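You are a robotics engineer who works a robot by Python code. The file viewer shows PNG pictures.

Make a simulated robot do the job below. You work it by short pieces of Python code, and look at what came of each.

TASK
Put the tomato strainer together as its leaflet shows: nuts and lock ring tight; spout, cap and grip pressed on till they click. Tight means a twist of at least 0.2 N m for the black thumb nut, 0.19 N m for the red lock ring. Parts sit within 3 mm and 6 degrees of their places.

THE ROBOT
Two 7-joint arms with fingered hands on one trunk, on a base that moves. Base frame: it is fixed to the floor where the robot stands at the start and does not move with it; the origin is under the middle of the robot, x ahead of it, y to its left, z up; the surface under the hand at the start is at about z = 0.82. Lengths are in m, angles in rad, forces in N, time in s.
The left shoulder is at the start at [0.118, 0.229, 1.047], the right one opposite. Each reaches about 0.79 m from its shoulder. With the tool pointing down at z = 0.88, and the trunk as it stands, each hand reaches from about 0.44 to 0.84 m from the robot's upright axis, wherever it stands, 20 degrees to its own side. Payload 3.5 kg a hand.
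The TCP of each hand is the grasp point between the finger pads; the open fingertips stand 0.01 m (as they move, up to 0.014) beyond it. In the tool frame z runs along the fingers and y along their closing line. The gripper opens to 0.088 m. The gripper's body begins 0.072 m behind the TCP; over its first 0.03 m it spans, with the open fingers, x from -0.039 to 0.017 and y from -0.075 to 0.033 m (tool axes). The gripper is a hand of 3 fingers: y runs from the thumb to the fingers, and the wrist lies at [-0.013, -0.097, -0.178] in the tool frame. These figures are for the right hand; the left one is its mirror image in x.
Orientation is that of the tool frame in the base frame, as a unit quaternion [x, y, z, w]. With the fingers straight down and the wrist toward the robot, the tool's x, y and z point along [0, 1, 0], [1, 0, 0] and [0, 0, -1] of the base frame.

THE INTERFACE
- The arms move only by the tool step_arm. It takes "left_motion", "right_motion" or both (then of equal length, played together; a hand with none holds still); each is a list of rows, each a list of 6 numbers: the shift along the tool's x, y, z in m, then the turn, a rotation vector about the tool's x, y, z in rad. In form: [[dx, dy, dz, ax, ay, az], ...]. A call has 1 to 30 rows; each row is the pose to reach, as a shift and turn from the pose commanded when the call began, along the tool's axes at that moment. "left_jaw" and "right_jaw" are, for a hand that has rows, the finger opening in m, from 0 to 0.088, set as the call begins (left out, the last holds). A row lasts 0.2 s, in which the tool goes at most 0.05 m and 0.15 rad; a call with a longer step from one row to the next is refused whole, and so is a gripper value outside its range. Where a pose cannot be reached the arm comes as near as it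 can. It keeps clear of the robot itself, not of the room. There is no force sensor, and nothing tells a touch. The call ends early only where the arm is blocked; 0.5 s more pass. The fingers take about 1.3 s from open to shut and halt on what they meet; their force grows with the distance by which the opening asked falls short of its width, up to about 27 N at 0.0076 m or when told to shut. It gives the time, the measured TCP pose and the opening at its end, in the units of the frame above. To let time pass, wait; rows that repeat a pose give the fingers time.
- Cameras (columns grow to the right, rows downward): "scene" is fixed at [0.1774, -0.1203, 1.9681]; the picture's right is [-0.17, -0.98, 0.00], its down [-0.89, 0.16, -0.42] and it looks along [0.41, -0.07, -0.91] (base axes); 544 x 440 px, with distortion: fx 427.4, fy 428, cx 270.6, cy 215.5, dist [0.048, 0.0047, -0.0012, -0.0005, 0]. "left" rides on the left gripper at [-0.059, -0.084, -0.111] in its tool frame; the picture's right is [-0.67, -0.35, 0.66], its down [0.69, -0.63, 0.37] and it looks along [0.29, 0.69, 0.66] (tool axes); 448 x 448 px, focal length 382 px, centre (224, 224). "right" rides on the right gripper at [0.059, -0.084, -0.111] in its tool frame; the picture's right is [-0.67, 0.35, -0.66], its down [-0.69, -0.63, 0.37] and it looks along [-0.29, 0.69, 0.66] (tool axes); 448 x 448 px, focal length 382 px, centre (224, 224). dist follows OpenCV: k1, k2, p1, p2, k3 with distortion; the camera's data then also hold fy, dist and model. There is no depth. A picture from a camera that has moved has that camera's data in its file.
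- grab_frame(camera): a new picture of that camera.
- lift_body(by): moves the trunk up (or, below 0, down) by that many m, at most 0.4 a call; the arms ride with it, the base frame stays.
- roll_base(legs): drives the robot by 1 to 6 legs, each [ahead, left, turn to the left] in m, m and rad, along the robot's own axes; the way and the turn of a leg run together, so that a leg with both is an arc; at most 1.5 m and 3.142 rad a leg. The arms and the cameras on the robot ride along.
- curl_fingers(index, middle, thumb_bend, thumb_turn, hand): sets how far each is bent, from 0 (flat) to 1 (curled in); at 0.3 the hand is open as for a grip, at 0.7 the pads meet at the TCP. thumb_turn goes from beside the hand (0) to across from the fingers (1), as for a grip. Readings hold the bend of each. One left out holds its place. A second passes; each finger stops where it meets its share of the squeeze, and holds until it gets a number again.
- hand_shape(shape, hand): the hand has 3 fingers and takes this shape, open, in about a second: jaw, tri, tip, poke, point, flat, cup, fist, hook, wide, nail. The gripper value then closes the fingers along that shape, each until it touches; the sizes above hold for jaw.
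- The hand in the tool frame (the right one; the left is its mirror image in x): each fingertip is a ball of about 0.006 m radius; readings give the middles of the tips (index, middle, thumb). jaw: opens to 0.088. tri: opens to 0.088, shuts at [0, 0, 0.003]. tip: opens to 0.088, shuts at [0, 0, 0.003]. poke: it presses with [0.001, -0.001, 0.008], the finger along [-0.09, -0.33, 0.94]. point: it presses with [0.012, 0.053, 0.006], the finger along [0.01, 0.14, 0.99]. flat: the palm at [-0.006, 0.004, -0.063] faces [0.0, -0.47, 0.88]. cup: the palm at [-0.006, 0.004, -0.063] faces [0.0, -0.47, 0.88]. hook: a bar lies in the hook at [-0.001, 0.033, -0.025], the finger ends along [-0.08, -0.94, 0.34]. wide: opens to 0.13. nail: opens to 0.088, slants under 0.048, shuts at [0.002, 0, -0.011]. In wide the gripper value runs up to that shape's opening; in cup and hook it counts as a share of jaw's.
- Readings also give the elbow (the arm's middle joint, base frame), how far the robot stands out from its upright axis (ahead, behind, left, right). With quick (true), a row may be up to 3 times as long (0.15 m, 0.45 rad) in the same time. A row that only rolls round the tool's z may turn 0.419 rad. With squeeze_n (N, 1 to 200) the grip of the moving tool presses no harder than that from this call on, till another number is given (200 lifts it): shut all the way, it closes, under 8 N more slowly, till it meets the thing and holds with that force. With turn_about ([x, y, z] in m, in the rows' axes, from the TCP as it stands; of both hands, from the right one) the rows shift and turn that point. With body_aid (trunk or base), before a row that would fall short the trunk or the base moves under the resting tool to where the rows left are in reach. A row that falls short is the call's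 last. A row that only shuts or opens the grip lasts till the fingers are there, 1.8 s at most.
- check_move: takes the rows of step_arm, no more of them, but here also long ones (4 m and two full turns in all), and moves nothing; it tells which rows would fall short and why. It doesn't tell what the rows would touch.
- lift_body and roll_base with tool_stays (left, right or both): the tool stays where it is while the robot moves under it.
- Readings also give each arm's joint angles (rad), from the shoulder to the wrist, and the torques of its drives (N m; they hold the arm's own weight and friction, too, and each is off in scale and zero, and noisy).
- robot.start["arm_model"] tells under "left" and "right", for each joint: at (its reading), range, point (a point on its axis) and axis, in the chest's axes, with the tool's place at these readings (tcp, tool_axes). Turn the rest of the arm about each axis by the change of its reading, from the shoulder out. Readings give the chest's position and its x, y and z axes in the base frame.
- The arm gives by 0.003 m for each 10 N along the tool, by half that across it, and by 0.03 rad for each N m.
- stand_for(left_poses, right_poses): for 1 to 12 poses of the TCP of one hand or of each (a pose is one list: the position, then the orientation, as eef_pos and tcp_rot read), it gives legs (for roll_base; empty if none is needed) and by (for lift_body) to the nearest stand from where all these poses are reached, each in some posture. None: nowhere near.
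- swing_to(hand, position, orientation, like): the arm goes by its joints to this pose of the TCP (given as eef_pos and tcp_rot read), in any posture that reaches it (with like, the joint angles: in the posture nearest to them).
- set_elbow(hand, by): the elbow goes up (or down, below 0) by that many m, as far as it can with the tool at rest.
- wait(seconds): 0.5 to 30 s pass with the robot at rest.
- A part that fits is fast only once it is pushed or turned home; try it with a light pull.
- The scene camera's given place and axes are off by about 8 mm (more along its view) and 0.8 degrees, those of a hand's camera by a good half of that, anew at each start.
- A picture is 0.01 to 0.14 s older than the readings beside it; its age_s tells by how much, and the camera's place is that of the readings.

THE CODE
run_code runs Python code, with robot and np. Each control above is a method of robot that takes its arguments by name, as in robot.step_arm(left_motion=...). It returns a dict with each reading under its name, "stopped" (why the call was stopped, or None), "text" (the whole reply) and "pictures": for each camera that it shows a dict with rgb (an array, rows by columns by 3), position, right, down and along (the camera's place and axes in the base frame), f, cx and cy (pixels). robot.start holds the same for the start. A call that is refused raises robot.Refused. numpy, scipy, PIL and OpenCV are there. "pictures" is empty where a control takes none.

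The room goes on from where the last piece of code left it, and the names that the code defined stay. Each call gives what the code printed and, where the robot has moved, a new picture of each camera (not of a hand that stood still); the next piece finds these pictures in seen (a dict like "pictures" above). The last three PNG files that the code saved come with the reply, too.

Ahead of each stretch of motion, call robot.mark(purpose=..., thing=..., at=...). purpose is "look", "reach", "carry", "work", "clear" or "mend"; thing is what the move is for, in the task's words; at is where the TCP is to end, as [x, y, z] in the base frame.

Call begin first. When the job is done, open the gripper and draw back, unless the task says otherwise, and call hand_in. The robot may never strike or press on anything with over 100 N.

Request:
begin()

```text
The code runs in /workdir/runs/start0.
t: 0.0
left_eef_pos: [0.3999, 0.0643, 1.1069]
left_tcp_rot: [0.708, 0.706, 0.0, 0.0]
left_finger_gap: 0.0878
left_shape: jaw
left_bend: [0.3, 0.3, 0.3, 0.97]
left_fingertips: [[-0.0049, 0.0489, 0.0018], [0.0092, 0.0493, 0.0033], [-0.0005, -0.0496, 0.0009]]
left_joint angles: [2.637, 1.131, -1.347, 2.133, 2.47, -1.972, 2.229]
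left_joint torques: [8.3, 0.86, 3.62, -4.02, -0.37, -0.16, 0.0]
left_elbow: [0.2905, 0.3677, 1.2528]
right_eef_pos: [0.476, -0.2962, 1.1141]
right_tcp_rot: [0.707, 0.707, 0.0, -0.001]
right_finger_gap: 0.0875
right_shape: jaw
right_bend: [0.3, 0.3, 0.3, 0.97]
right_fingertips: [[0.0052, 0.0484, 0.0021], [-0.0087, 0.0504, 0.0025], [-0.0001, -0.0503, 0.0012]]
right_joint angles: [1.939, 1.684, -0.806, 1.986, -2.149, 2.059, -3.009]
right_joint torques: [5.63, 2.0, 3.86, -1.32, -0.31, -0.38, 0.05]
right_elbow: [0.2227, -0.4961, 1.1417]
trunk travel left (down, up): [-0.114, 0.34]
robot x, y, heading: [-0.0038, -0.0004, 0.002]
stands out: [0.54, 0.239, 0.423, 0.564]
chest position: [0.0636, -0.0018, 1.0261]
chest axes: [[0.9532, 0.0002, -0.3024], [0.0, 1.0, 0.0008], [0.3024, -0.0008, 0.9532]]
at 0 s; pictures: scene, right, left
```

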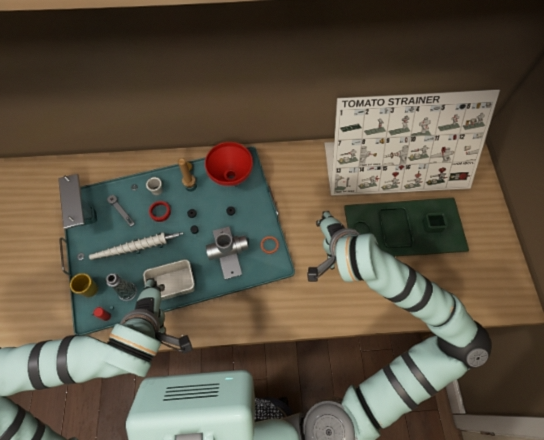

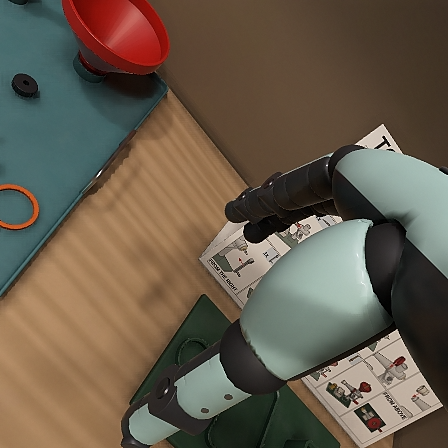

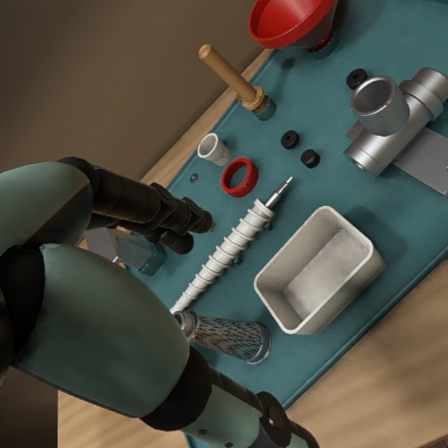

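```python
from PIL import Image
import cv2, os
print(robot.start.keys())
P=robot.start['pictures']
for k,v in P.items():
    print(k,{a:(b if a!='rgb' else b.shape) for a,b in v.items()})
def up(img,box,s,name):
    x0,y0,x1,y1=box
    im=Image.fromarray(img[y0:y1,x0:x1]).resize((int((x1-x0)*s),int((y1-y0)*s)),Image.LANCZOS); im.save(name)
up(P['scene']['rgb'],(320,80,510,270),6,'a.png')
up(P['scene']['rgb'],(50,130,300,345),5,'b.png')
print(robot.start['arm_model'])
print(os.listdir('.'))
print([m for m in dir(robot) if not m.startswith('_')])
```

```text
dict_keys(['stopped', 'text', 't', 'left_eef_pos', 'left_tcp_rot', 'left_finger_gap', 'left_shape', 'left_bend', 'left_fingertips', 'left_joint angles', 'left_joint torques', 'left_elbow', 'right_eef_pos', 'right_tcp_rot', 'right_finger_gap', 'right_shape', 'right_bend', 'right_fingertips', 'right_joint angles', 'right_joint torques', 'right_elbow', 'trunk travel left (down, up)', 'robot x, y, heading', 'stands out', 'chest position', 'chest axes', 'pictures', 'arm_model'])
scene {'position': array([ 0.1774, -0.1203,  1.9681]), 'right': array([-0.1742, -0.9847,  0.    ]), 'down': array([-0.8932,  0.158 , -0.4209]), 'along': array([ 0.4145, -0.0733, -0.9071]), 'f': 427.4, 'cx': 270.6, 'cy': 215.5, 'fy': 428.0, 'dist': array([ 0.048 ,  0.0047, -0.0012, -0.0005,  0.    ]), 'model': 'radial', 'age_s': 0.068, 'rgb': (440, 544, 3)}
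right {'position': array([ 0.3915, -0.2378,  1.2257]), 'right': array([ 0.3508, -0.6696,  0.6547]), 'down': array([-0.6282, -0.6867, -0.3657]), 'along': array([ 0.6944, -0.2829, -0.6616]), 'f': 381.7, 'cx': 224.0, 'cy': 224.0, 'age_s': 0.027, 'rgb': (448, 448, 3)}
left {'position': array([0.316 , 0.0065, 1.2162]), 'right': array([-0.3493, -0.6698, -0.6552]), 'down': array([-0.6297,  0.6857, -0.3653]), 'along': array([ 0.6939,  0.2849, -0.6613]), 'f': 381.7, 'cx': 224.0, 'cy': 224.0, 'age_s': 0.024, 'rgb': (448, 448, 3)}
{'left': {'at': [2.63702, 1.13132, -1.34705, 2.13244, 2.47016, -1.97205, 2.22931], 'range': [[-1.15192, 2.96706], [-0.40143, 2.56563], [-2.56563, 2.56563], [0.03491, 2.51327], [-2.86234, 2.86234], [-2.86234, 2.86234], [-3.00197, 3.00197]], 'point': [[0.036, 0.1738, 0.0002], [0.0455, 0.2302, 0.0359], [0.0747, 0.2783, 0.1066], [0.1471, 0.366, 0.2864], [0.1534, 0.2746, 0.3149], [0.145, 0.0804, 0.3181], [0.1899, 0.0803, 0.2864]], 'axis': [[0.0009, -0.9556, -0.2948], [-0.8771, -0.1423, 0.4587], [-0.323, -0.532, -0.7827], [0.9341, -0.0465, -0.3539], [0.0435, 0.9989, -0.0165], [-0.8024, 0.5311, -0.272], [-0.8171, 0.0024, 0.5764]], 'slides': [False, False, False, False, False, False, False], 'tcp': [0.2915, 0.0673, 0.1784], 'tool_axes': [[0.002, 1.0, -0.0013], [0.9521, -0.0015, 0.3057], [0.3057, -0.0019, -0.9521]]}, 'right': {'at': [1.93906, 1.68389, -0.80669, 1.98636, -2.14833, 2.05984, -3.00912], 'range': [[-1.15192, 2.96706], [-0.40143, 2.56563], [-2.56563, 2.56563], [0.03491, 2.51327], [-2.86234, 2.86234], [-2.86234, 2.86234], [-3.00197, 3.00197]], 'point': [[0.0359, -0.1722, 0.0005], [0.0544, -0.2316, 0.0265], [0.0699, -0.3146, 0.0586], [0.1179, -0.4968, 0.1573], [0.1552, -0.4495, 0.232], [0.2146, -0.3072, 0.3503], [0.2595, -0.3072, 0.3185]], 'axis': [[-0.0013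, -0.9551, 0.2963], [0.3632, -0.2765, -0.8898], [0.1718, -0.9187, 0.3556], [-0.8958, 0.0045, 0.4444], [0.3057, 0.7321, 0.6087], [0.3423, 0.8582, -0.3825], [0.8164, -0.0002, -0.5775]], 'slides': [False, False, False, False, False, False, False], 'tcp': [0.3611, -0.2945, 0.2104], 'tool_axes': [[0.0, 1.0, -0.0004], [0.9525, 0.0001, 0.3045], [0.3045, -0.0003, -0.9525]]}}
['now.json', '.link', '.new', 'a.png', '.mark', '.shown', 'printed.txt', 'pics', 'b.png']
['Refused', 'start']
at 0 s; pictures: a.png, b.png
```

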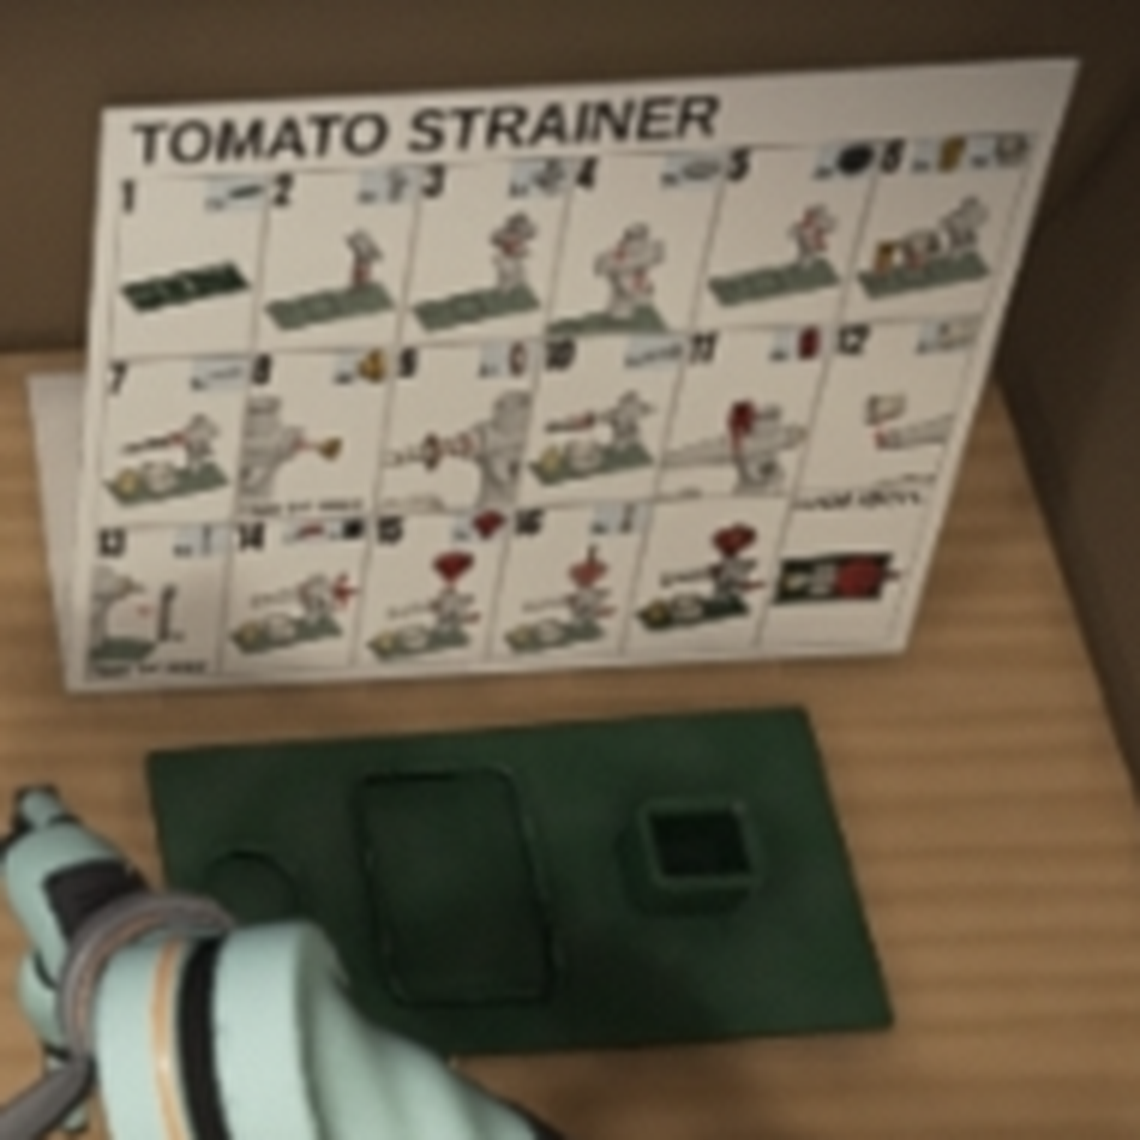

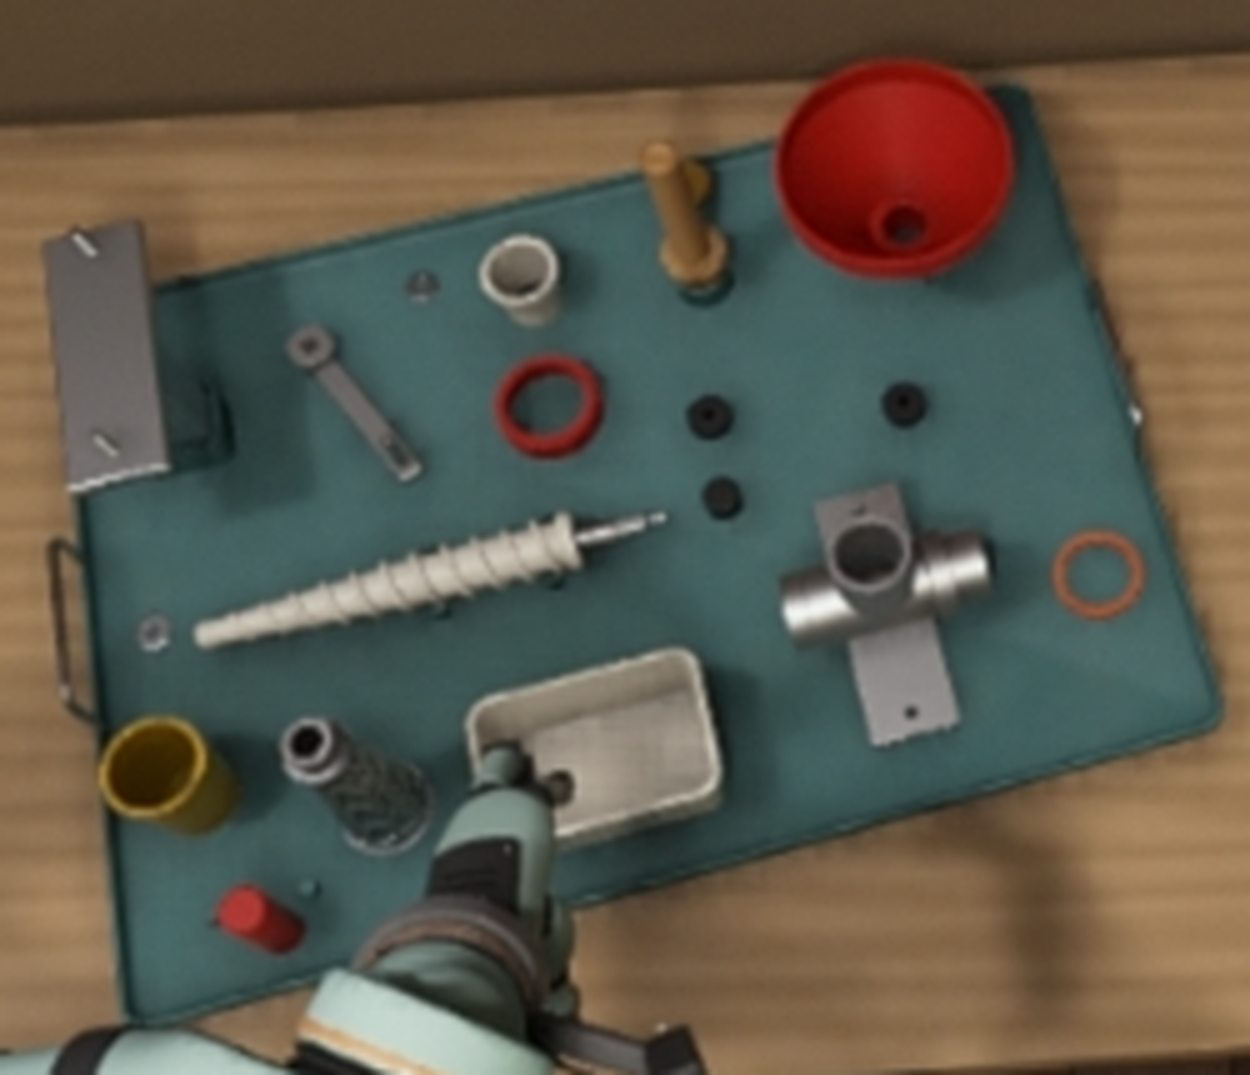

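```python
import time
from scipy.spatial.transform import Rotation as Rot, Slerp
np.set_printoptions(precision=4,suppress=True,linewidth=160)
def cam_R(c):
    R=np.array([c['right'],c['down'],c['along']],float).T
    u,s,vt=np.linalg.svd(R); return u@vt
def ray(c,u,v):
    fx=c['f']; fy=c.get('fy',fx)
    if 'dist' in c and c['dist'] is not None:
        K=np.array([[fx,0,c['cx']],[0,fy,c['cy']],[0,0,1]])
        x,y=cv2.undistortPoints(np.array([[[u,v]]],float),K,np.array(c['dist'],float))[0,0]
    else: x,y=(u-c['cx'])/fx,(v-c['cy'])/fy
    d=cam_R(c)@np.array([x,y,1.]); return np.array(c['position'],float),d/np.linalg.norm(d)
def onz(c,u,v,z):
    o,d=ray(c,u,v); return o+d*(z-o[2])/d[2]
def proj(c,p):
    p=np.atleast_2d(p); q=(p-np.array(c['position']))@cam_R(c)
    x=q[:,0]/q[:,2]; y=q[:,1]/q[:,2]
    if 'dist' in c and c['dist'] is not None:
        k1,k2,p1,p2,k3=c['dist']; r2=x*x+y*y; g=1+k1*r2+k2*r2*r2+k3*r2**3
        x,y=x*g+2*p1*x*y+p2*(r2+2*x*x), y*g+p1*(r2+2*y*y)+2*p2*x*y
    return np.squeeze(np.stack([c['f']*x+c['cx'],c.get('fy',c['f'])*y+c['cy']],1))
def tri(obs):
    A=np.zeros((3,3));b=np.zeros(3);rs=[]
    for c,u,v in obs:
        o,d=ray(c,u,v); M=np.eye(3)-np.outer(d,d); A+=M;b+=M@o; rs.append((o,M))
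    p=np.linalg.solve(A,b); return p,[float(np.linalg.norm(M@(p-o))) for o,M in rs]
S0=P['scene'];R0=P['right'];L0=P['left']
for n,(u,v) in dict(lbl=(331.5,195),lbr=(471,188.5),b1=(344.5,205.7),b2=(454.5,198),b3=(468.7,251),t1=(256,147),t2=(294.5,274),t3=(75,335)).items():
    print(n,onz(S0,u,v,0.82))
print(ray(S0,337,98),ray(S0,500,90))
print(tri([(S0,337,98),(R0,384,124)]), tri([(S0,331.5,195),(R0,199,259)]),tri([(S0,471,188.5),(R0,362,448)]))
up(R0['rgb'],(0,0,448,448),2.5,'a.png');up(L0['rgb'],(0,0,448,448),2.5,'b.png')
```

```text
lbl [ 0.7371 -0.4064  0.82  ]
lbr [ 0.6846 -0.8243  0.82  ]
b1 [ 0.6952 -0.4362  0.82  ]
b2 [ 0.6626 -0.765   0.82  ]
b3 [ 0.4955 -0.7448  0.82  ]
t1 [ 0.9472 -0.2091  0.82  ]
t2 [ 0.5139 -0.2474  0.82  ]
t3 [0.4543 0.3451 0.82  ]
(array([ 0.1774, -0.1203,  1.9681]), array([ 0.6024, -0.2564, -0.7559])) (array([ 0.1774, -0.1203,  1.9681]), array([ 0.4968, -0.547 , -0.6738]))
(array([ 0.8814, -0.4223,  1.084 ]), [0.0022173982390889025, 0.002217398239088919]) (array([ 0.7478, -0.4125,  0.7976]), [0.0005566955623436509, 0.0005566955623436485]) (array([ 0.6804, -0.8234,  0.8222]), [0.0030966270883971037, 0.003096627088397024])
at 0 s; pictures: a.png, b.png
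```

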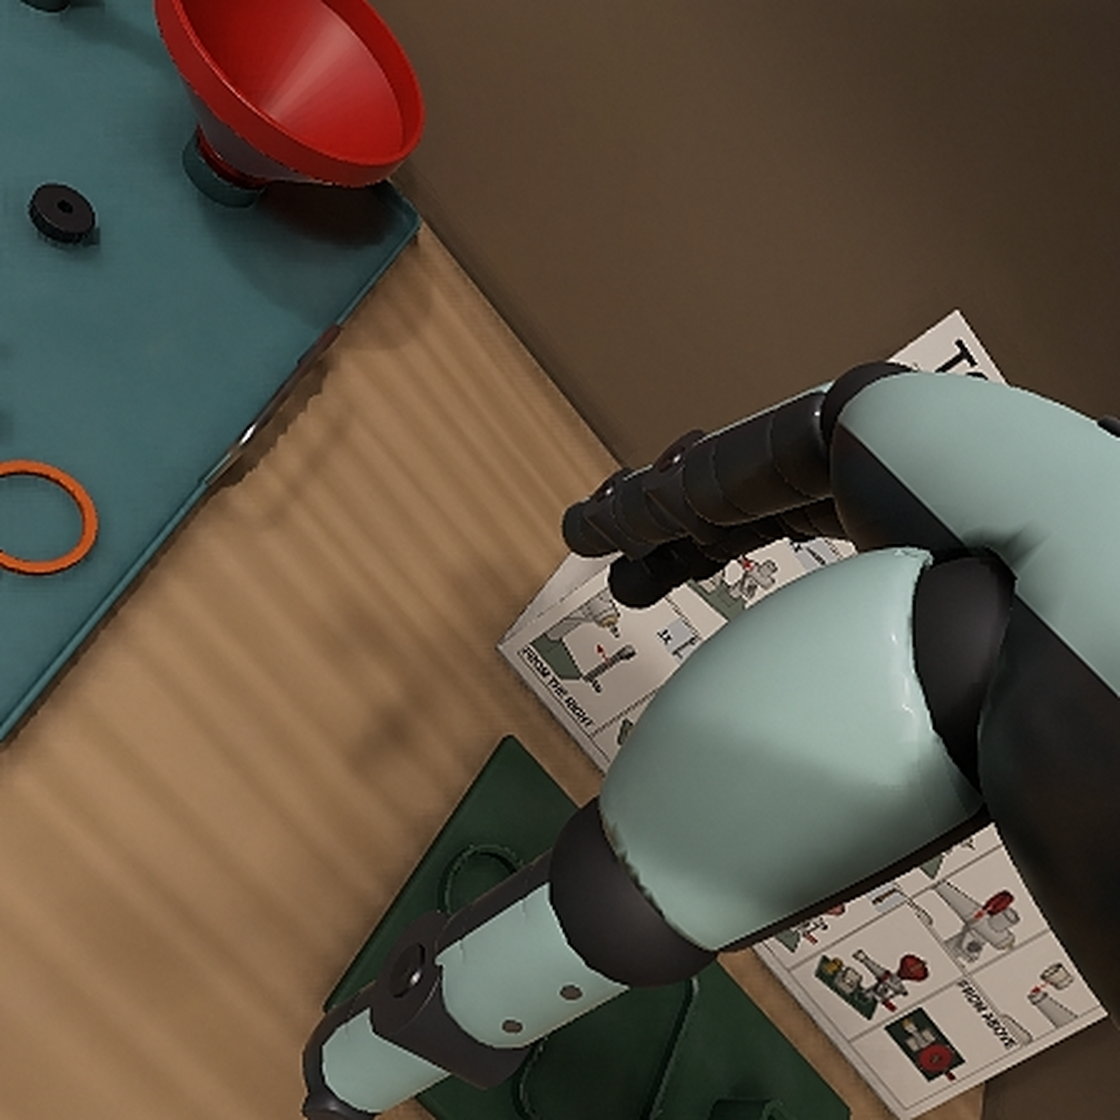

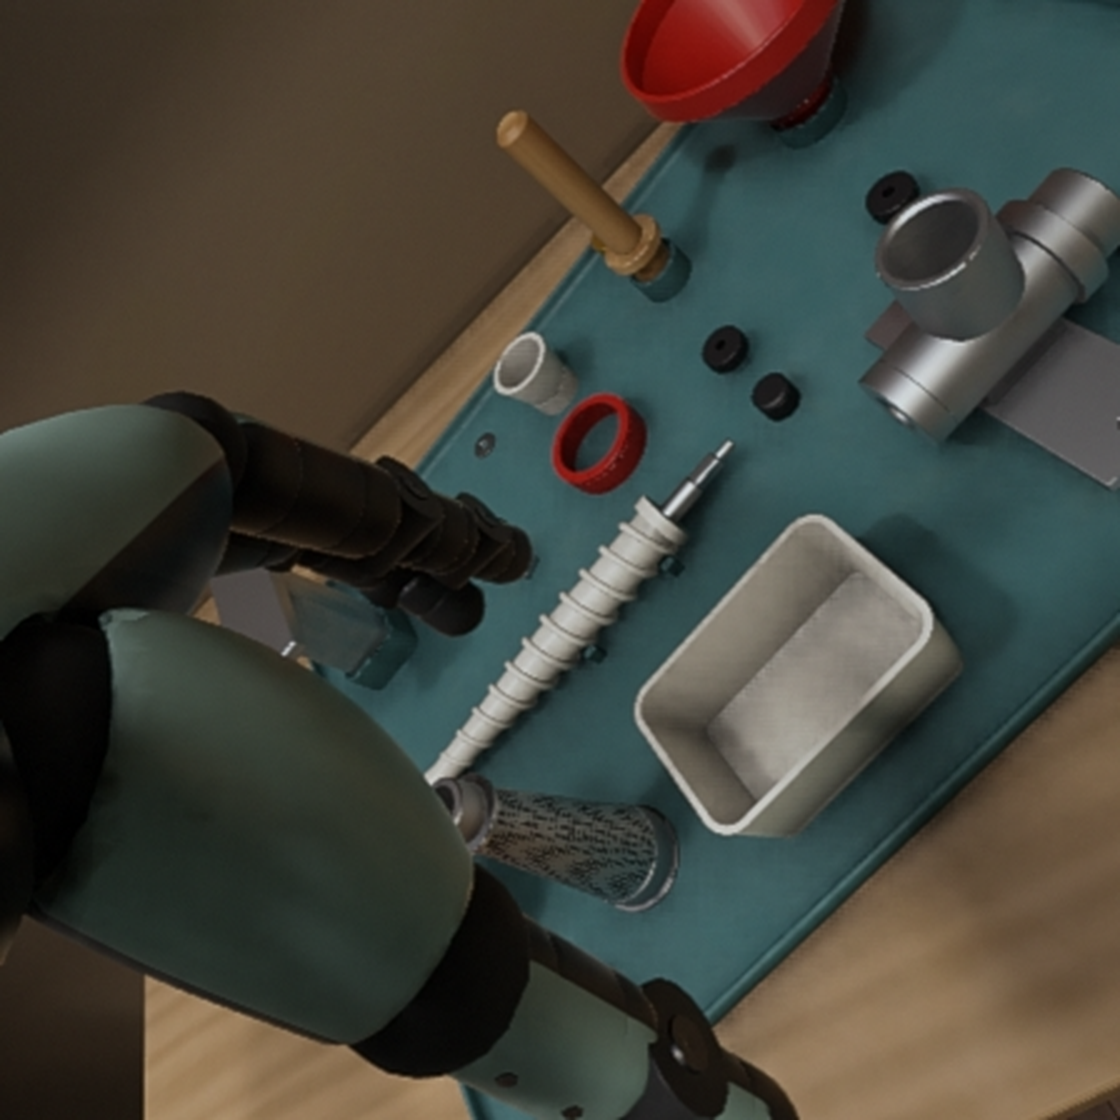

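```python
ST=dict(robot.start)
CMD={}
def meas(h): return np.array(ST[h+'_eef_pos'],float),Rot.from_quat(ST[h+'_tcp_rot']).as_matrix()
def sync(h=None):
    for k in ([h] if h else ['left','right']): CMD[k]=meas(k)
sync()
PIC={}
def upd(r):
    ST.update({k:v for k,v in r.items() if k!='pictures'})
    for k,v in (r.get('pictures') or {}).items(): PIC[k]=v
    if r.get('stopped'): print('STOPPED:',r['stopped'])
    return r
def rv(R): return Rot.from_matrix(R).as_rotvec()
def RV(v): return Rot.from_rotvec(np.array(v,float)).as_matrix()
def Rz(a): return RV([0,0,np.radians(a)])
def Ry(a): return RV([0,np.radians(a),0])
def Rx(a): return RV([np.radians(a),0,0])
DOWN=np.array([[0,1,0],[1,0,0],[0,0,-1.]]).T
def torows(h,poses,base=None):
    p0,R0_=base or CMD[h]
    return [list(map(float,np.r_[R0_.T@(p-p0),rv(R0_.T@R)])) for p,R in poses]
def path(start,wps,v=0.04,w=0.13,ease=True):
    # wps: list of (p,R); polyline, resampled to rows
    pts=[start]+[(np.array(p,float),R) for p,R in wps]
    L=[max(np.linalg.norm(b[0]-a[0])/v,np.linalg.norm(rv(a[1].T@b[1]))/w,1e-6) for a,b in zip(pts,pts[1:])]
    tot=sum(L); cum=np.r_[0,np.cumsum(L)]
    if ease and tot>2:
        n=int(np.ceil(tot+1)); wts=np.ones(n); wts[0]=0.55; wts[-1]=0.45
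        s=np.cumsum(wts)/wts.sum()*tot
    else:
        n=int(np.ceil(tot)); s=np.arange(1,n+1)/n*tot
    out=[]
    for x in s:
        i=min(np.searchsorted(cum,x-1e-9,side='right')-1,len(L)-1); t=(x-cum[i])/L[i]
        a,b=pts[i],pts[i+1]
        out.append((a[0]+t*(b[0]-a[0]),a[1]@RV(t*rv(a[1].T@b[1]))))
    return out
def show(h):
    p,R=meas(h); pc,Rc=CMD[h]
    print(h,'t',ST['t'],'pos',p,'err',(p-pc)*1000,'rot err',np.degrees(rv(R@Rc.T)),'gap',ST[h+'_finger_gap'],'\n   q',ST[h+'_joint angles'],'tau',ST[h+'_joint torques'])
def run(h,poses,jaw=None,**kw):
    r=None
    while poses:
        ch,poses=poses[:30],poses[30:]
        a={h+'_motion':torows(h,ch)}
        if jaw is not None: a[h+'_jaw']=jaw; jaw=None
        r=upd(robot.step_arm(**a,**kw))
        if r['stopped']:
            print(r['text']); sync(h); return r
        CMD[h]=ch[-1]
    return r
def go(h,wps,jaw=None,v=0.04,w=0.13,**kw):
    r=run(h,path(CMD[h],wps,v,w),jaw,**kw); show(h); return r
def chk(h,wps,base=None):
    r=robot.check_move(**{h+'_motion':torows(h,wps,base)}); print(r['text']); return r
# camera in tool frame from the start data
CT={}
for h in ['left','right']:
    p,R=meas(h); c=P[h]
    CT[h]=(R.T@(c['position']-p),R.T@cam_R(c)); print(h,CT[h])
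def camat(h,p,R):
    t,Rc=CT[h]; M=R@Rc
    return dict(position=p+R@t,right=M[:,0],down=M[:,1],along=M[:,2],f=381.7,cx=224.,cy=224.)
LB=np.array([0.739,-0.408,0.82]); LU=np.array([0.684-0.739,-0.824+0.408,0]); LU/=np.linalg.norm(LU)
LV=np.array([0.144,-0.018,0.262]); LV-=LU*(LV@LU); LV/=np.linalg.norm(LV); LN=np.cross(LU,LV); print(LU,LV,LN)
def lf(u,v): return LB+LU*u+LV*v
print(proj(S0,[lf(0,0),lf(.42,0),lf(0,.297),lf(.42,.297)]))
Rl=Rz(-10)@Ry(-14)@DOWN
views=[]
for u in (0.07,0.21,0.35):
    c=camat('right',np.zeros(3),Rl); o,d=ray(c,175,170)
    p=lf(u,0.135)-d*0.29-o
    c=camat('right',p,Rl); print(p,d@LN,proj(c,[lf(u-.07,0.01),lf(u+.07,0.01),lf(u-.07,.26),lf(u+.07,.26)]).round().tolist(), (p+Rl@np.array([0,.06,0.01])-LB)@LN)
    views.append((p,Rl))
chk('right',views)
```

```text
left (array([-0.058 , -0.0837, -0.1093]), array([[-0.6708,  0.6839,  0.2869],
       [-0.3474, -0.6316,  0.6931],
       [ 0.6552,  0.3653,  0.6613]]))
right (array([ 0.0586, -0.0847, -0.1114]), array([[-0.6687, -0.6872, -0.2839],
       [ 0.3499, -0.6277,  0.6954],
       [-0.6561,  0.3656,  0.6602]]))
[-0.1311 -0.9914  0.    ] [ 0.4803 -0.0635  0.8748] [-0.8672  0.1147  0.4845]
[[331.8647 194.3723]
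 [471.1    188.6837]
 [339.3185  98.8298]
 [501.5628  91.5863]]
[ 0.6487 -0.4905  0.991 ] -0.9906436084116665 [[-24.0, 227.0], [129.0, 341.0], [230.0, -33.0], [348.0, 121.0]] 0.10103853958476242
[ 0.6303 -0.6293  0.991 ] -0.9906436084116665 [[-24.0, 227.0], [129.0, 341.0], [230.0, -33.0], [348.0, 121.0]] 0.10103853958476243
[ 0.612  -0.7681  0.991 ] -0.9906436084116665 [[-24.0, 227.0], [129.0, 341.0], [230.0, -33.0], [348.0, 121.0]] 0.10103853958476237
right hand would fall short: row 2, 3 (row 2: joint 7 at its end (1 is at the shoulder); short by 0.102 m and 0.0 rad; no clear posture reaches the last pose from here; it does with the base 0.071 m ahead and -0.071 to the left; with body_aid the robot looks for a place from which the rows are in reach)
right fingertips at the last pose, as now bent (base frame): [[0.659, -0.771, 1.003], [0.658, -0.785, 1.002], [0.563, -0.759, 0.98]]
at 0 s; pictures: scene
```

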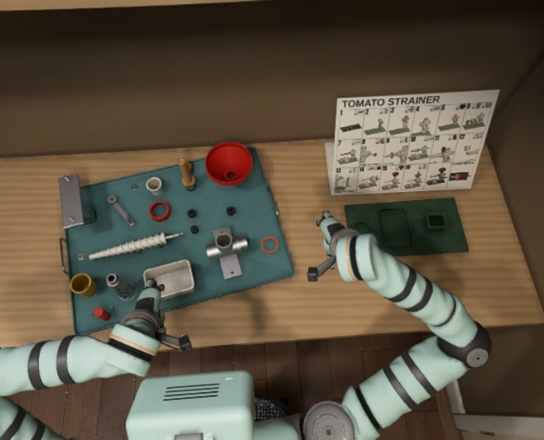

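```python
from scipy.optimize import least_squares
AM=robot.start['arm_model']
def skew(a): return np.array([[0,-a[2],a[1]],[a[2],0,-a[0]],[-a[1],a[0],0]])
for h in AM:
    m=AM[h]; m['A']=np.array(m['axis'],float); m['A']/=np.linalg.norm(m['A'],axis=1)[:,None]; m['P']=np.array(m['point'],float)
    u,s,vt=np.linalg.svd(np.array(m['tool_axes']).T); m['R']=u@vt; m['K']=[skew(a) for a in m['A']]; m['K2']=[k@k for k in m['K']]; m['rg']=np.array(m['range'])
def chest():
    u,s,vt=np.linalg.svd(np.array(ST['chest axes']).T); return np.array(ST['chest position'],float),u@vt
def fk(h,q,ch=None,full=False):
    m=AM[h]; t,R=ch or chest(); pts=[];ax=[]
    for i in range(7):
        pts.append(R@m['P'][i]+t); ax.append(R@m['A'][i])
        a=q[i]-m['at'][i]; Ri=np.eye(3)+np.sin(a)*m['K'][i]+(1-np.cos(a))*m['K2'][i]
        t=t+R@(m['P'][i]-Ri@m['P'][i]); R=R@Ri
    p=R@np.array(m['tcp'])+t; Rt=R@m['R']
    return (p,Rt,np.array(pts),np.array(ax)) if full else (p,Rt)
def jac(h,q,ch=None):
    p,R,pts,ax=fk(h,q,ch,True); return p,R,np.vstack([np.cross(ax,p-pts).T,ax.T]),pts
def logR(R):
    v=np.array([R[2,1]-R[1,2],R[0,2]-R[2,0],R[1,0]-R[0,1]])/2; s=np.linalg.norm(v); c=(np.trace(R)-1)/2
    if s<1e-6: return v if c>0 else rv(R)
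    return v/s*np.arctan2(s,c)
def ik(h,p,R,q0,ch=None,mg=0.03,it=60,centre=0.0):
    ch=ch or chest(); rg=AM[h]['rg']; lo,hi=rg[:,0]+mg,rg[:,1]-mg; q=np.clip(np.array(q0,float),lo,hi); W=np.array([1,1,1,.25,.25,.25])
    for k in range(it):
        pp,RR,J,_=jac(h,q,ch); e=np.r_[p-pp,logR(R@RR.T)]*W; J=J*W[:,None]
        if np.linalg.norm(e)<2e-4 and (centre==0 or k>12): break
        free=np.ones(7,bool)
        for _ in range(3):
            Jf=J*free; Ji=Jf.T@np.linalg.inv(Jf@Jf.T+(1e-4+0.05*e@e)*np.eye(6)); dq=Ji@e
            if centre and k<it-15:
                x=(q-(lo+hi)/2)/((hi-lo)/2); dq+=(np.eye(7)-Ji@Jf)@(-centre*x**5*free)
            bad=((q+dq>hi)|(q+dq<lo))&free&((q>=hi-1e-9)|(q<=lo+1e-9))
            if not bad.any(): break
            free&=~bad
        n=np.abs(dq).max()
        if n>0.4: dq*=0.4/n
        q=np.clip(q+dq,lo,hi)
    pp,RR=fk(h,q,ch); return q,np.linalg.norm(np.r_[p-pp,logR(R@RR.T)]*W)
def margin(h,q): rg=AM[h]['rg']; return np.minimum(q-rg[:,0],rg[:,1]-q)
def postures(h,p,R,ch=None,n=40,seed=0):
    rs=np.random.RandomState(seed); rg=AM[h]['rg']; out=[]
    for i in range(n):
        q,e=ik(h,p,R,rs.uniform(rg[:,0],rg[:,1]),ch,centre=0.3)
        if e<1e-3 and all(np.abs(q-o).max()>0.5 for o in out): out.append(q)
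    return sorted(out,key=lambda q:-margin(h,q).min())
def chest_at(x,y,th,ch0=None):
    x0,y0,t0=ST['robot x, y, heading']; t,R=ch0 or chest(); D=RV([0,0,th-t0])
    return D@(t-np.array([x0,y0,0]))+np.array([x,y,0]),D@R
for h in AM:
    p,R,pts,ax=fk(h,ST[h+'_joint angles'],full=True); print(p,meas(h)[0],'\n',pts)
    print(fk(h,np.zeros(7),full=True)[2])
for v in views:
    print(v[0])
    for q in postures('right',*v,ch=chest_at(0,-0.2,0)): print('  ',q.round(2),margin('right',q).min().round(2),fk('right',q,chest_at(0,-0.2,0),True)[2][3])
for uv in [(0,352),(200,343),(400,331),(544,323),(0,158),(320,138),(496,125),(510,200),(540,290)]: print(uv,onz(S0,*uv,0.82))
for uv in [(455,385),(468,435),(500,415),(544,412)]: print(uv,onz(S0,*uv,0.0))
up(S0['rgb'],(0,0,544,440),2.2,'a.png')
```

```text
[0.3953 0.0654 1.1079] [0.3999 0.0643 1.1069] 
 [[0.098  0.172  1.0155]
 [0.1178 0.2284 1.0467]
 [0.1671 0.2764 1.1054]
 [0.2905 0.3639 1.2549]
 [0.305  0.2725 1.2801]
 [0.2979 0.0783 1.2854]
 [0.3311 0.0782 1.2416]]
[[ 0.098   0.172   1.0155]
 [ 0.098   0.2394  1.0155]
 [ 0.071   0.2395  0.9293]
 [ 0.0356  0.2395  0.7195]
 [-0.0193  0.2395  0.6409]
 [-0.0775  0.2395  0.4553]
 [-0.0939  0.2395  0.4029]]
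[ 0.4716 -0.2965  1.1176] [ 0.476  -0.2962  1.1141] 
 [[ 0.098  -0.174   1.0156]
 [ 0.1235 -0.2334  1.0347]
 [ 0.1479 -0.3164  1.0606]
 [ 0.2235 -0.4987  1.14  ]
 [ 0.2816 -0.4515  1.2   ]
 [ 0.374  -0.3093  1.295 ]
 [ 0.4072 -0.3093  1.2512]]
[[ 0.098  -0.174   1.0156]
 [ 0.098  -0.2414  1.0156]
 [ 0.0709 -0.2415  0.9294]
 [ 0.0355 -0.2415  0.7196]
 [-0.0194 -0.2415  0.641 ]
 [-0.0776 -0.2416  0.4555]
 [-0.094  -0.2416  0.403 ]]
[ 0.6487 -0.4905  0.991 ]
   [ 1.3   1.13 -0.41  1.81  1.41 -1.92  1.46] 0.7 [ 0.3351 -0.651   0.9918]
   [ 1.9   1.45 -1.34  1.84  1.47 -1.38  1.54] 0.67 [ 0.297  -0.6692  1.1172]
   [ 2.19  1.46 -1.72  1.84 -2.35  1.23 -2.27] 0.51 [ 0.2886 -0.6601  1.153 ]
   [ 1.36  0.1   0.54  1.82  0.6  -2.38  0.68] 0.48 [ 0.3931 -0.4059  0.8887]
   [ 1.22  0.55  0.14  1.81  1.15 -2.41  1.22] 0.45 [ 0.378  -0.5345  0.8916]
   [ 1.44 -0.01  0.67  1.82  1.87  2.29  1.95] 0.39 [ 0.3932 -0.3708  0.9017]
   [ 2.36 -0.28  1.93  1.84 -0.7  -1.33 -0.67] 0.13 [ 0.3511 -0.2428  1.1103]
   [ 1.94 -0.31  1.39  1.84 -0.35 -1.74 -0.29] 0.09 [ 0.3747 -0.2616  1.0119]
   [-0.54  2.48  0.89  1.67  1.59 -0.94  1.47] 0.08 [ 0.2657 -0.6186  1.1934]
   [ 2.07 -0.32  1.56  1.84  1.71  1.62  1.76] 0.08 [ 0.3682 -0.2509  1.041 ]
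   [-0.47  2.52  0.78  1.67 -1.99  0.87 -2.13] 0.05 [ 0.2634 -0.6095  1.2046]
[ 0.6303 -0.6293  0.991 ]
   [ 1.    1.05  0.17  1.7   1.39 -1.96  0.99] 0.82 [ 0.2999 -0.6658  0.9327]
   [ 1.09  1.54 -0.39  1.7   1.53 -1.4   1.06] 0.81 [ 0.2406 -0.715   1.0432]
   [ 1.49  1.7  -0.96  1.73  1.57 -1.16  1.07] 0.79 [ 0.2254 -0.7127  1.0961]
   [ 1.62  0.15  1.13  1.73  0.28 -2.2  -0.02] 0.55 [ 0.4192 -0.4079  0.9585]
   [1.65 0.13 1.16 1.73 1.86 2.17 1.56] 0.53 [ 0.4201 -0.4022  0.965 ]
   [2.25 0.09 1.86 1.73 1.68 1.53 1.4 ] 0.49 [ 0.4031 -0.3456  1.124 ]
   [ 1.33  0.38  0.75  1.72  0.83 -2.4   0.52] 0.47 [ 0.3945 -0.4936  0.9006]
   [ 2.04  0.06  1.62  1.74 -0.31 -1.77 -0.6 ] 0.46 [ 0.4165 -0.3515  1.0652]
   [-0.44  2.21  0.71  1.59  1.71 -0.79  0.99] 0.35 [ 0.213  -0.6769  1.1662]
   [ 1.78  1.73 -1.32  1.73 -2.16  1.08 -2.65] 0.35 [ 0.2217 -0.709   1.1148]
   [-0.23  2.33  0.37  1.6  -1.66  0.63 -2.51] 0.24 [ 0.2136 -0.6557  1.1958]
[ 0.612  -0.7681  0.991 ]
   [ 0.83  1.33  0.22  1.35  1.54 -1.58  0.55] 1.16 [ 0.2408 -0.7127  0.9792]
   [ 2.02  0.49  1.71  1.4  -0.33 -1.76 -0.74] 0.85 [ 0.42   -0.4786  1.0937]
   [1.71 0.5  1.36 1.4  1.95 2.07 1.42] 0.79 [ 0.4199 -0.5061  1.011 ]
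   [ 1.07  1.78 -0.61  1.37  1.87 -1.    0.47] 0.79 [ 0.194  -0.7235  1.0887]
   [ 1.65  0.52  1.3   1.39  0.31 -2.11 -0.23] 0.75 [ 0.4163 -0.5149  0.9966]
   [ 1.23  0.76  0.81  1.38  1.02 -2.18  0.32] 0.69 [ 0.3567 -0.6042  0.9271]
   [2.19 0.53 1.9  1.39 1.62 1.55 1.29] 0.66 [ 0.4071 -0.4776  1.1407]
   [-0.42  2.11  0.56  1.25  2.19 -0.71  0.27] 0.46 [ 0.1937 -0.6966  1.1463]
   [ 0.8   1.43  0.12  1.35 -2.37  1.46  2.85] 0.15 [ 0.2268 -0.7206  0.9996]
   [-0.24  2.52 -0.22  1.27  0.07  0.46  2.3 ] 0.05 [ 0.2307 -0.6257  1.2162]
   [-0.24  2.54 -0.24  1.27 -2.77 -0.47 -0.65] 0.03 [ 0.2333 -0.6219  1.2179]
(0, 352) [0.4466 0.5261 0.82  ]
(200, 343) [0.3757 0.0303 0.82  ]
(400, 331) [ 0.3153 -0.4885  0.82  ]
(544, 323) [ 0.2742 -0.86    0.82  ]
(0, 158) [1.0394 0.5757 0.82  ]
(320, 138) [ 0.945  -0.4179  0.82  ]
(496, 125) [ 0.8913 -0.9856  0.82  ]
(510, 200) [ 0.6276 -0.9215  0.82  ]
(540, 290) [ 0.3578 -0.8886  0.82  ]
(455, 385) [ 0.162  -0.9106  0.    ]
(468, 435) [-0.022  -0.8934  0.    ]
(500, 415) [ 0.0259 -1.0482 -0.    ]
(544, 412) [ 0.0095 -1.2264  0.    ]
at 0 s; pictures: a.png
```

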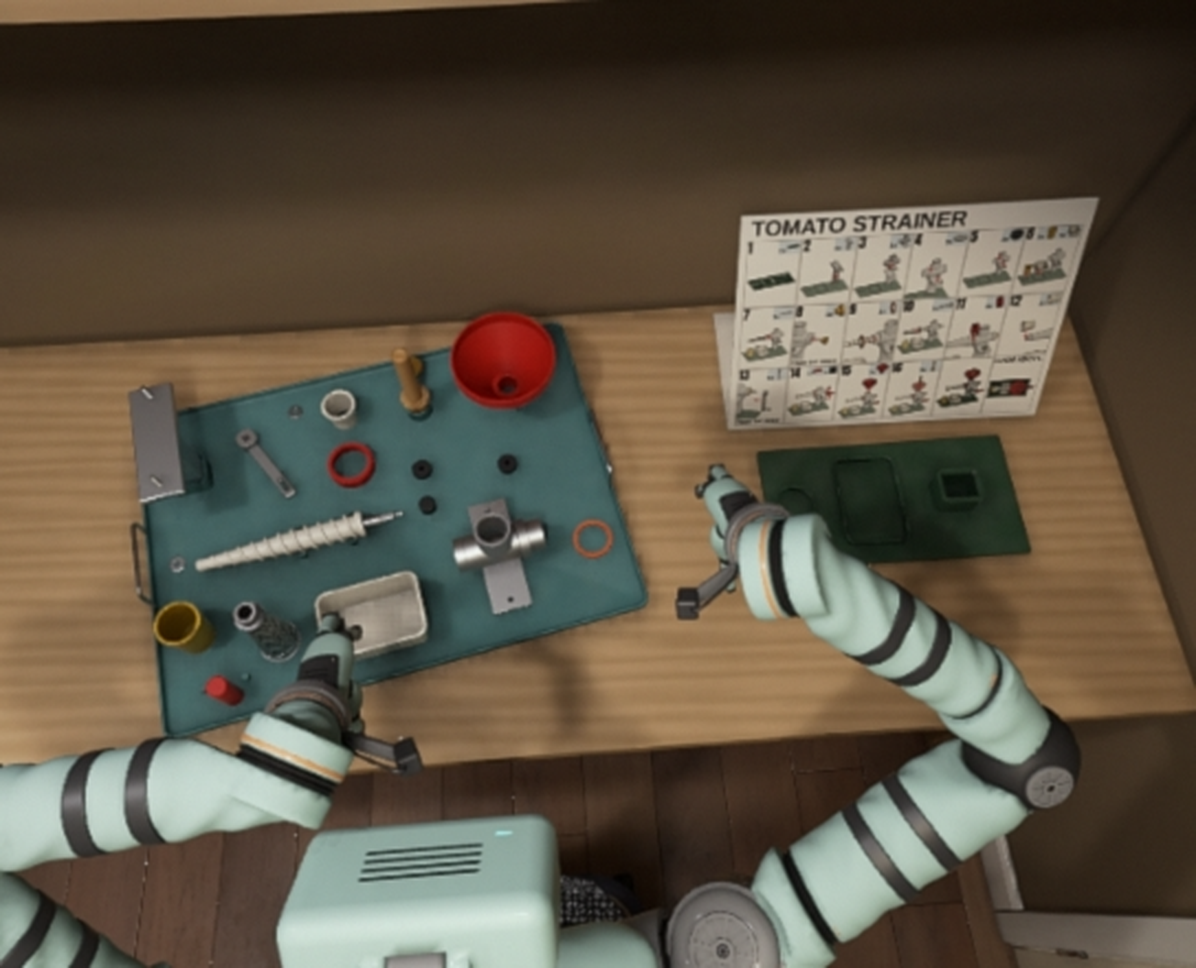

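```python
for h in AM:
    p,R=fk(h,ST[h+'_joint angles']); t,Rc=chest(); AM[h]['tcp']=np.array(AM[h]['tcp'])+Rc.T@(meas(h)[0]-p)
def track(h,poses,q,ch=None,verbose=True,every=3):
    ch=ch or chest(); qs=[];es=[]
    for i,(p,R) in enumerate(poses):
        q,e=ik(h,p,R,q,ch,mg=0.02,centre=0.05,it=40); qs.append(q); es.append(e)
        if verbose and (i%every==0 or i==len(poses)-1 or e>1e-3): print(i,p,q.round(2),'err %.4f'%e,'elbow',fk(h,q,ch,True)[2][3].round(2))
    return np.array(qs),np.array(es)
for b in [(0,-0.15,-0.12),(0,-0.05,-0.25)]:
    ch=chest_at(*b); q=np.array(ST['right_joint angles']); st=fk('right',q,ch); print(b)
    track('right',path(st,views),q,ch)
print(robot.stand_for(right_poses=[list(p)+list(Rot.from_matrix(R).as_quat()) for p,R in views])['text'])
```

```text
(0, -0.15, -0.12)
0 [ 0.4579 -0.501   1.1037] [ 1.98  1.68 -0.91  1.99 -2.13  1.95 -2.94] err 0.0000 elbow [ 0.17 -0.67  1.14]
3 [ 0.5542 -0.4957  1.0468] [ 1.99  1.55 -1.2   1.91 -2.22  1.56 -2.69] err 0.0000 elbow [ 0.21 -0.66  1.14]
6 [ 0.6484 -0.4925  0.991 ] [ 1.99  1.35 -1.45  1.7  -2.33  1.22 -2.45] err 0.0000 elbow [ 0.26 -0.63  1.13]
9 [ 0.6338 -0.6035  0.991 ] [ 1.99  1.54 -1.54  1.59 -2.07  0.99 -2.69] err 0.0000 elbow [ 0.21 -0.66  1.13]
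12 [ 0.6191 -0.7145  0.991 ] [ 2.37  1.6  -2.17  1.38 -1.58  0.68 -2.98] err 0.0104 elbow [ 0.19 -0.66  1.16]
13 [ 0.6142 -0.7515  0.991 ] [ 2.37  1.62 -2.2   1.35 -1.58  0.63 -2.98] err 0.0256 elbow [ 0.18 -0.66  1.15]
14 [ 0.612  -0.7681  0.991 ] [ 2.37  1.63 -2.21  1.33 -1.58  0.61 -2.98] err 0.0325 elbow [ 0.18 -0.66  1.15]
(0, -0.05, -0.25)
0 [ 0.4095 -0.4586  1.1052] [ 1.99  1.68 -0.92  1.97 -2.13  1.95 -2.96] err 0.0000 elbow [ 0.1  -0.59  1.14]
3 [ 0.5113 -0.4722  1.0566] [ 2.    1.54 -1.2   1.82 -2.14  1.53 -2.81] err 0.0000 elbow [ 0.14 -0.58  1.14]
6 [ 0.613  -0.4858  1.008 ] [ 2.    1.33 -1.43  1.54 -2.11  1.14 -2.72] err 0.0000 elbow [ 0.2  -0.56  1.13]
9 [ 0.639  -0.5636  0.991 ] [ 1.99  1.31 -1.55  1.27 -1.84  0.9  -2.95] err 0.0001 elbow [ 0.21 -0.56  1.12]
10 [ 0.6341 -0.6011  0.991 ] [ 2.18  1.33 -1.91  1.22 -1.57  0.71 -2.98] err 0.0093 elbow [ 0.2  -0.55  1.15]
11 [ 0.6291 -0.6387  0.991 ] [ 2.29  1.35 -2.13  1.19 -1.45  0.59 -2.98] err 0.0342 elbow [ 0.19 -0.55  1.16]
12 [ 0.6242 -0.6762  0.991 ] [ 2.27  1.39 -2.13  1.16 -1.46  0.55 -2.98] err 0.0481 elbow [ 0.18 -0.56  1.16]
13 [ 0.6192 -0.7137  0.991 ] [ 2.24  1.41 -2.13  1.13 -1.47  0.51 -2.98] err 0.0612 elbow [ 0.18 -0.56  1.15]
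14 [ 0.6142 -0.7512  0.991 ] [ 2.21  1.42 -2.13  1.09 -1.47  0.47 -2.98] err 0.0753 elbow [ 0.17 -0.57  1.14]
15 [ 0.612  -0.7681  0.991 ] [ 2.19  1.43 -2.13  1.06 -1.46  0.45 -2.98] err 0.0819 elbow [ 0.17 -0.57  1.14]
legs: [[0.075, -0.15, 0.0]]
by: 0.0
at 0 s; pictures: scene
```

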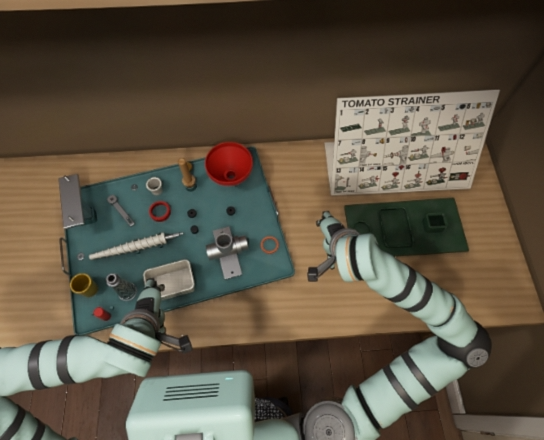

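```python
def roll_to(x,y,th,**kw):
    x0,y0,t0=ST['robot x, y, heading']; d=RV([0,0,-t0])[:2,:2]@np.array([x-x0,y-y0]); a=th-t0
    if abs(a)>1e-4:
        V=np.array([[np.sin(a),-(1-np.cos(a))],[1-np.cos(a),np.sin(a)]])/a; d=np.linalg.solve(V,d)
    r=upd(robot.roll_base(legs=[[float(d[0]),float(d[1]),float(a)]],**kw)); sync()
    print('base',ST['robot x, y, heading'],'stands',ST['stands out'],'t',ST['t']); return r
LOG={}
def snap(cam,name=None):
    r=upd(robot.grab_frame(camera=cam)); c=dict(r['pictures'][cam])
    if cam!='scene': c['tool']=meas(cam); c['hand']=cam; c['tips']=np.array(ST[cam+'_fingertips'])
    if name: LOG[name]=c
    return c
for h in ['left','right']: LOG['0'+h[0]]=dict(P[h],tool=meas(h),hand=h,tips=np.array(ST[h+'_fingertips']))
LOG['0s']=S0
robot.mark(purpose='look',thing='leaflet',at=[0.649,-0.49,0.991])
r=roll_to(-0.01,-0.2,-0.12); print(r['text'])
snap('right','1r');snap('left','1l');snap('scene','1s')
go('right',[views[0]])
c=snap('right','v0')
def rect(c,u0,u1,v0,v1,s=4000,name='a.png'):
    U,V=np.meshgrid(np.arange(u0,u1,1/s),np.arange(v1,v0,-1/s)); pts=LB+U[...,None]*LU+V[...,None]*LV
    uv=proj(c,pts.reshape(-1,3)).reshape(U.shape+(2,)).astype(np.float32)
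    im=cv2.remap(c['rgb'],uv[...,0],uv[...,1],cv2.INTER_LANCZOS4); Image.fromarray(im).save(name); return im
rect(c,-0.01,0.22,-0.01,0.29,5000);
```

```text
base [-0.007, -0.1998, -0.125] stands [0.54, 0.243, 0.424, 0.564] t 2.2
t: 2.2
left_eef_pos: [0.3985, -0.1836, 1.1054]
left_tcp_rot: [0.75, 0.661, 0.0, -0.001]
left_finger_gap: 0.0878
left_shape: jaw
left_bend: [0.3, 0.3, 0.3, 0.97]
left_fingertips: [[-0.0049, 0.0489, 0.0018], [0.0092, 0.0493, 0.0033], [-0.0005, -0.0496, 0.0009]]
left_joint angles: [2.637, 1.133, -1.347, 2.133, 2.471, -1.972, 2.229]
left_joint torques: [8.16, 0.93, 3.9, -3.84, -0.37, -0.16, 0.0]
left_elbow: [0.3278, 0.1274, 1.2546]
right_eef_pos: [0.4306, -0.5527, 1.1145]
right_tcp_rot: [0.749, 0.663, 0.0, -0.003]
right_finger_gap: 0.0876
right_shape: jaw
right_bend: [0.3, 0.3, 0.3, 0.97]
right_fingertips: [[0.0052, 0.0484, 0.0021], [-0.0087, 0.0504, 0.0025], [-0.0001, -0.0503, 0.0012]]
right_joint angles: [1.939, 1.682, -0.806, 1.984, -2.149, 2.061, -3.009]
right_joint torques: [5.73, 1.45, 3.7, -1.16, -0.33, -0.37, 0.07]
right_elbow: [0.1588, -0.7226, 1.1397]
trunk travel left (down, up): [-0.114, 0.34]
robot x, y, heading: [-0.007, -0.1998, -0.125]
stands out: [0.54, 0.243, 0.424, 0.564]
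chest position: [0.0587, -0.2095, 1.0251]
chest axes: [[0.9461, -0.1156, -0.3026], [0.1215, 0.9926, 0.0007], [0.3003, -0.0374, 0.9531]]
right t 4.9 pos [ 0.6473 -0.4898  0.9941] err [-1.3981  0.7289  3.1044] rot err [-0.02   -0.097   0.1132] gap 0.0876 
   q [1.791, 1.18, -1.091, 1.689, -2.581, 1.515, -2.55] tau [10.22, 4.62, 4.93, -0.11, -0.45, -0.49, 0.04]
at 5 s; pictures: scene, right, left, a.png
```

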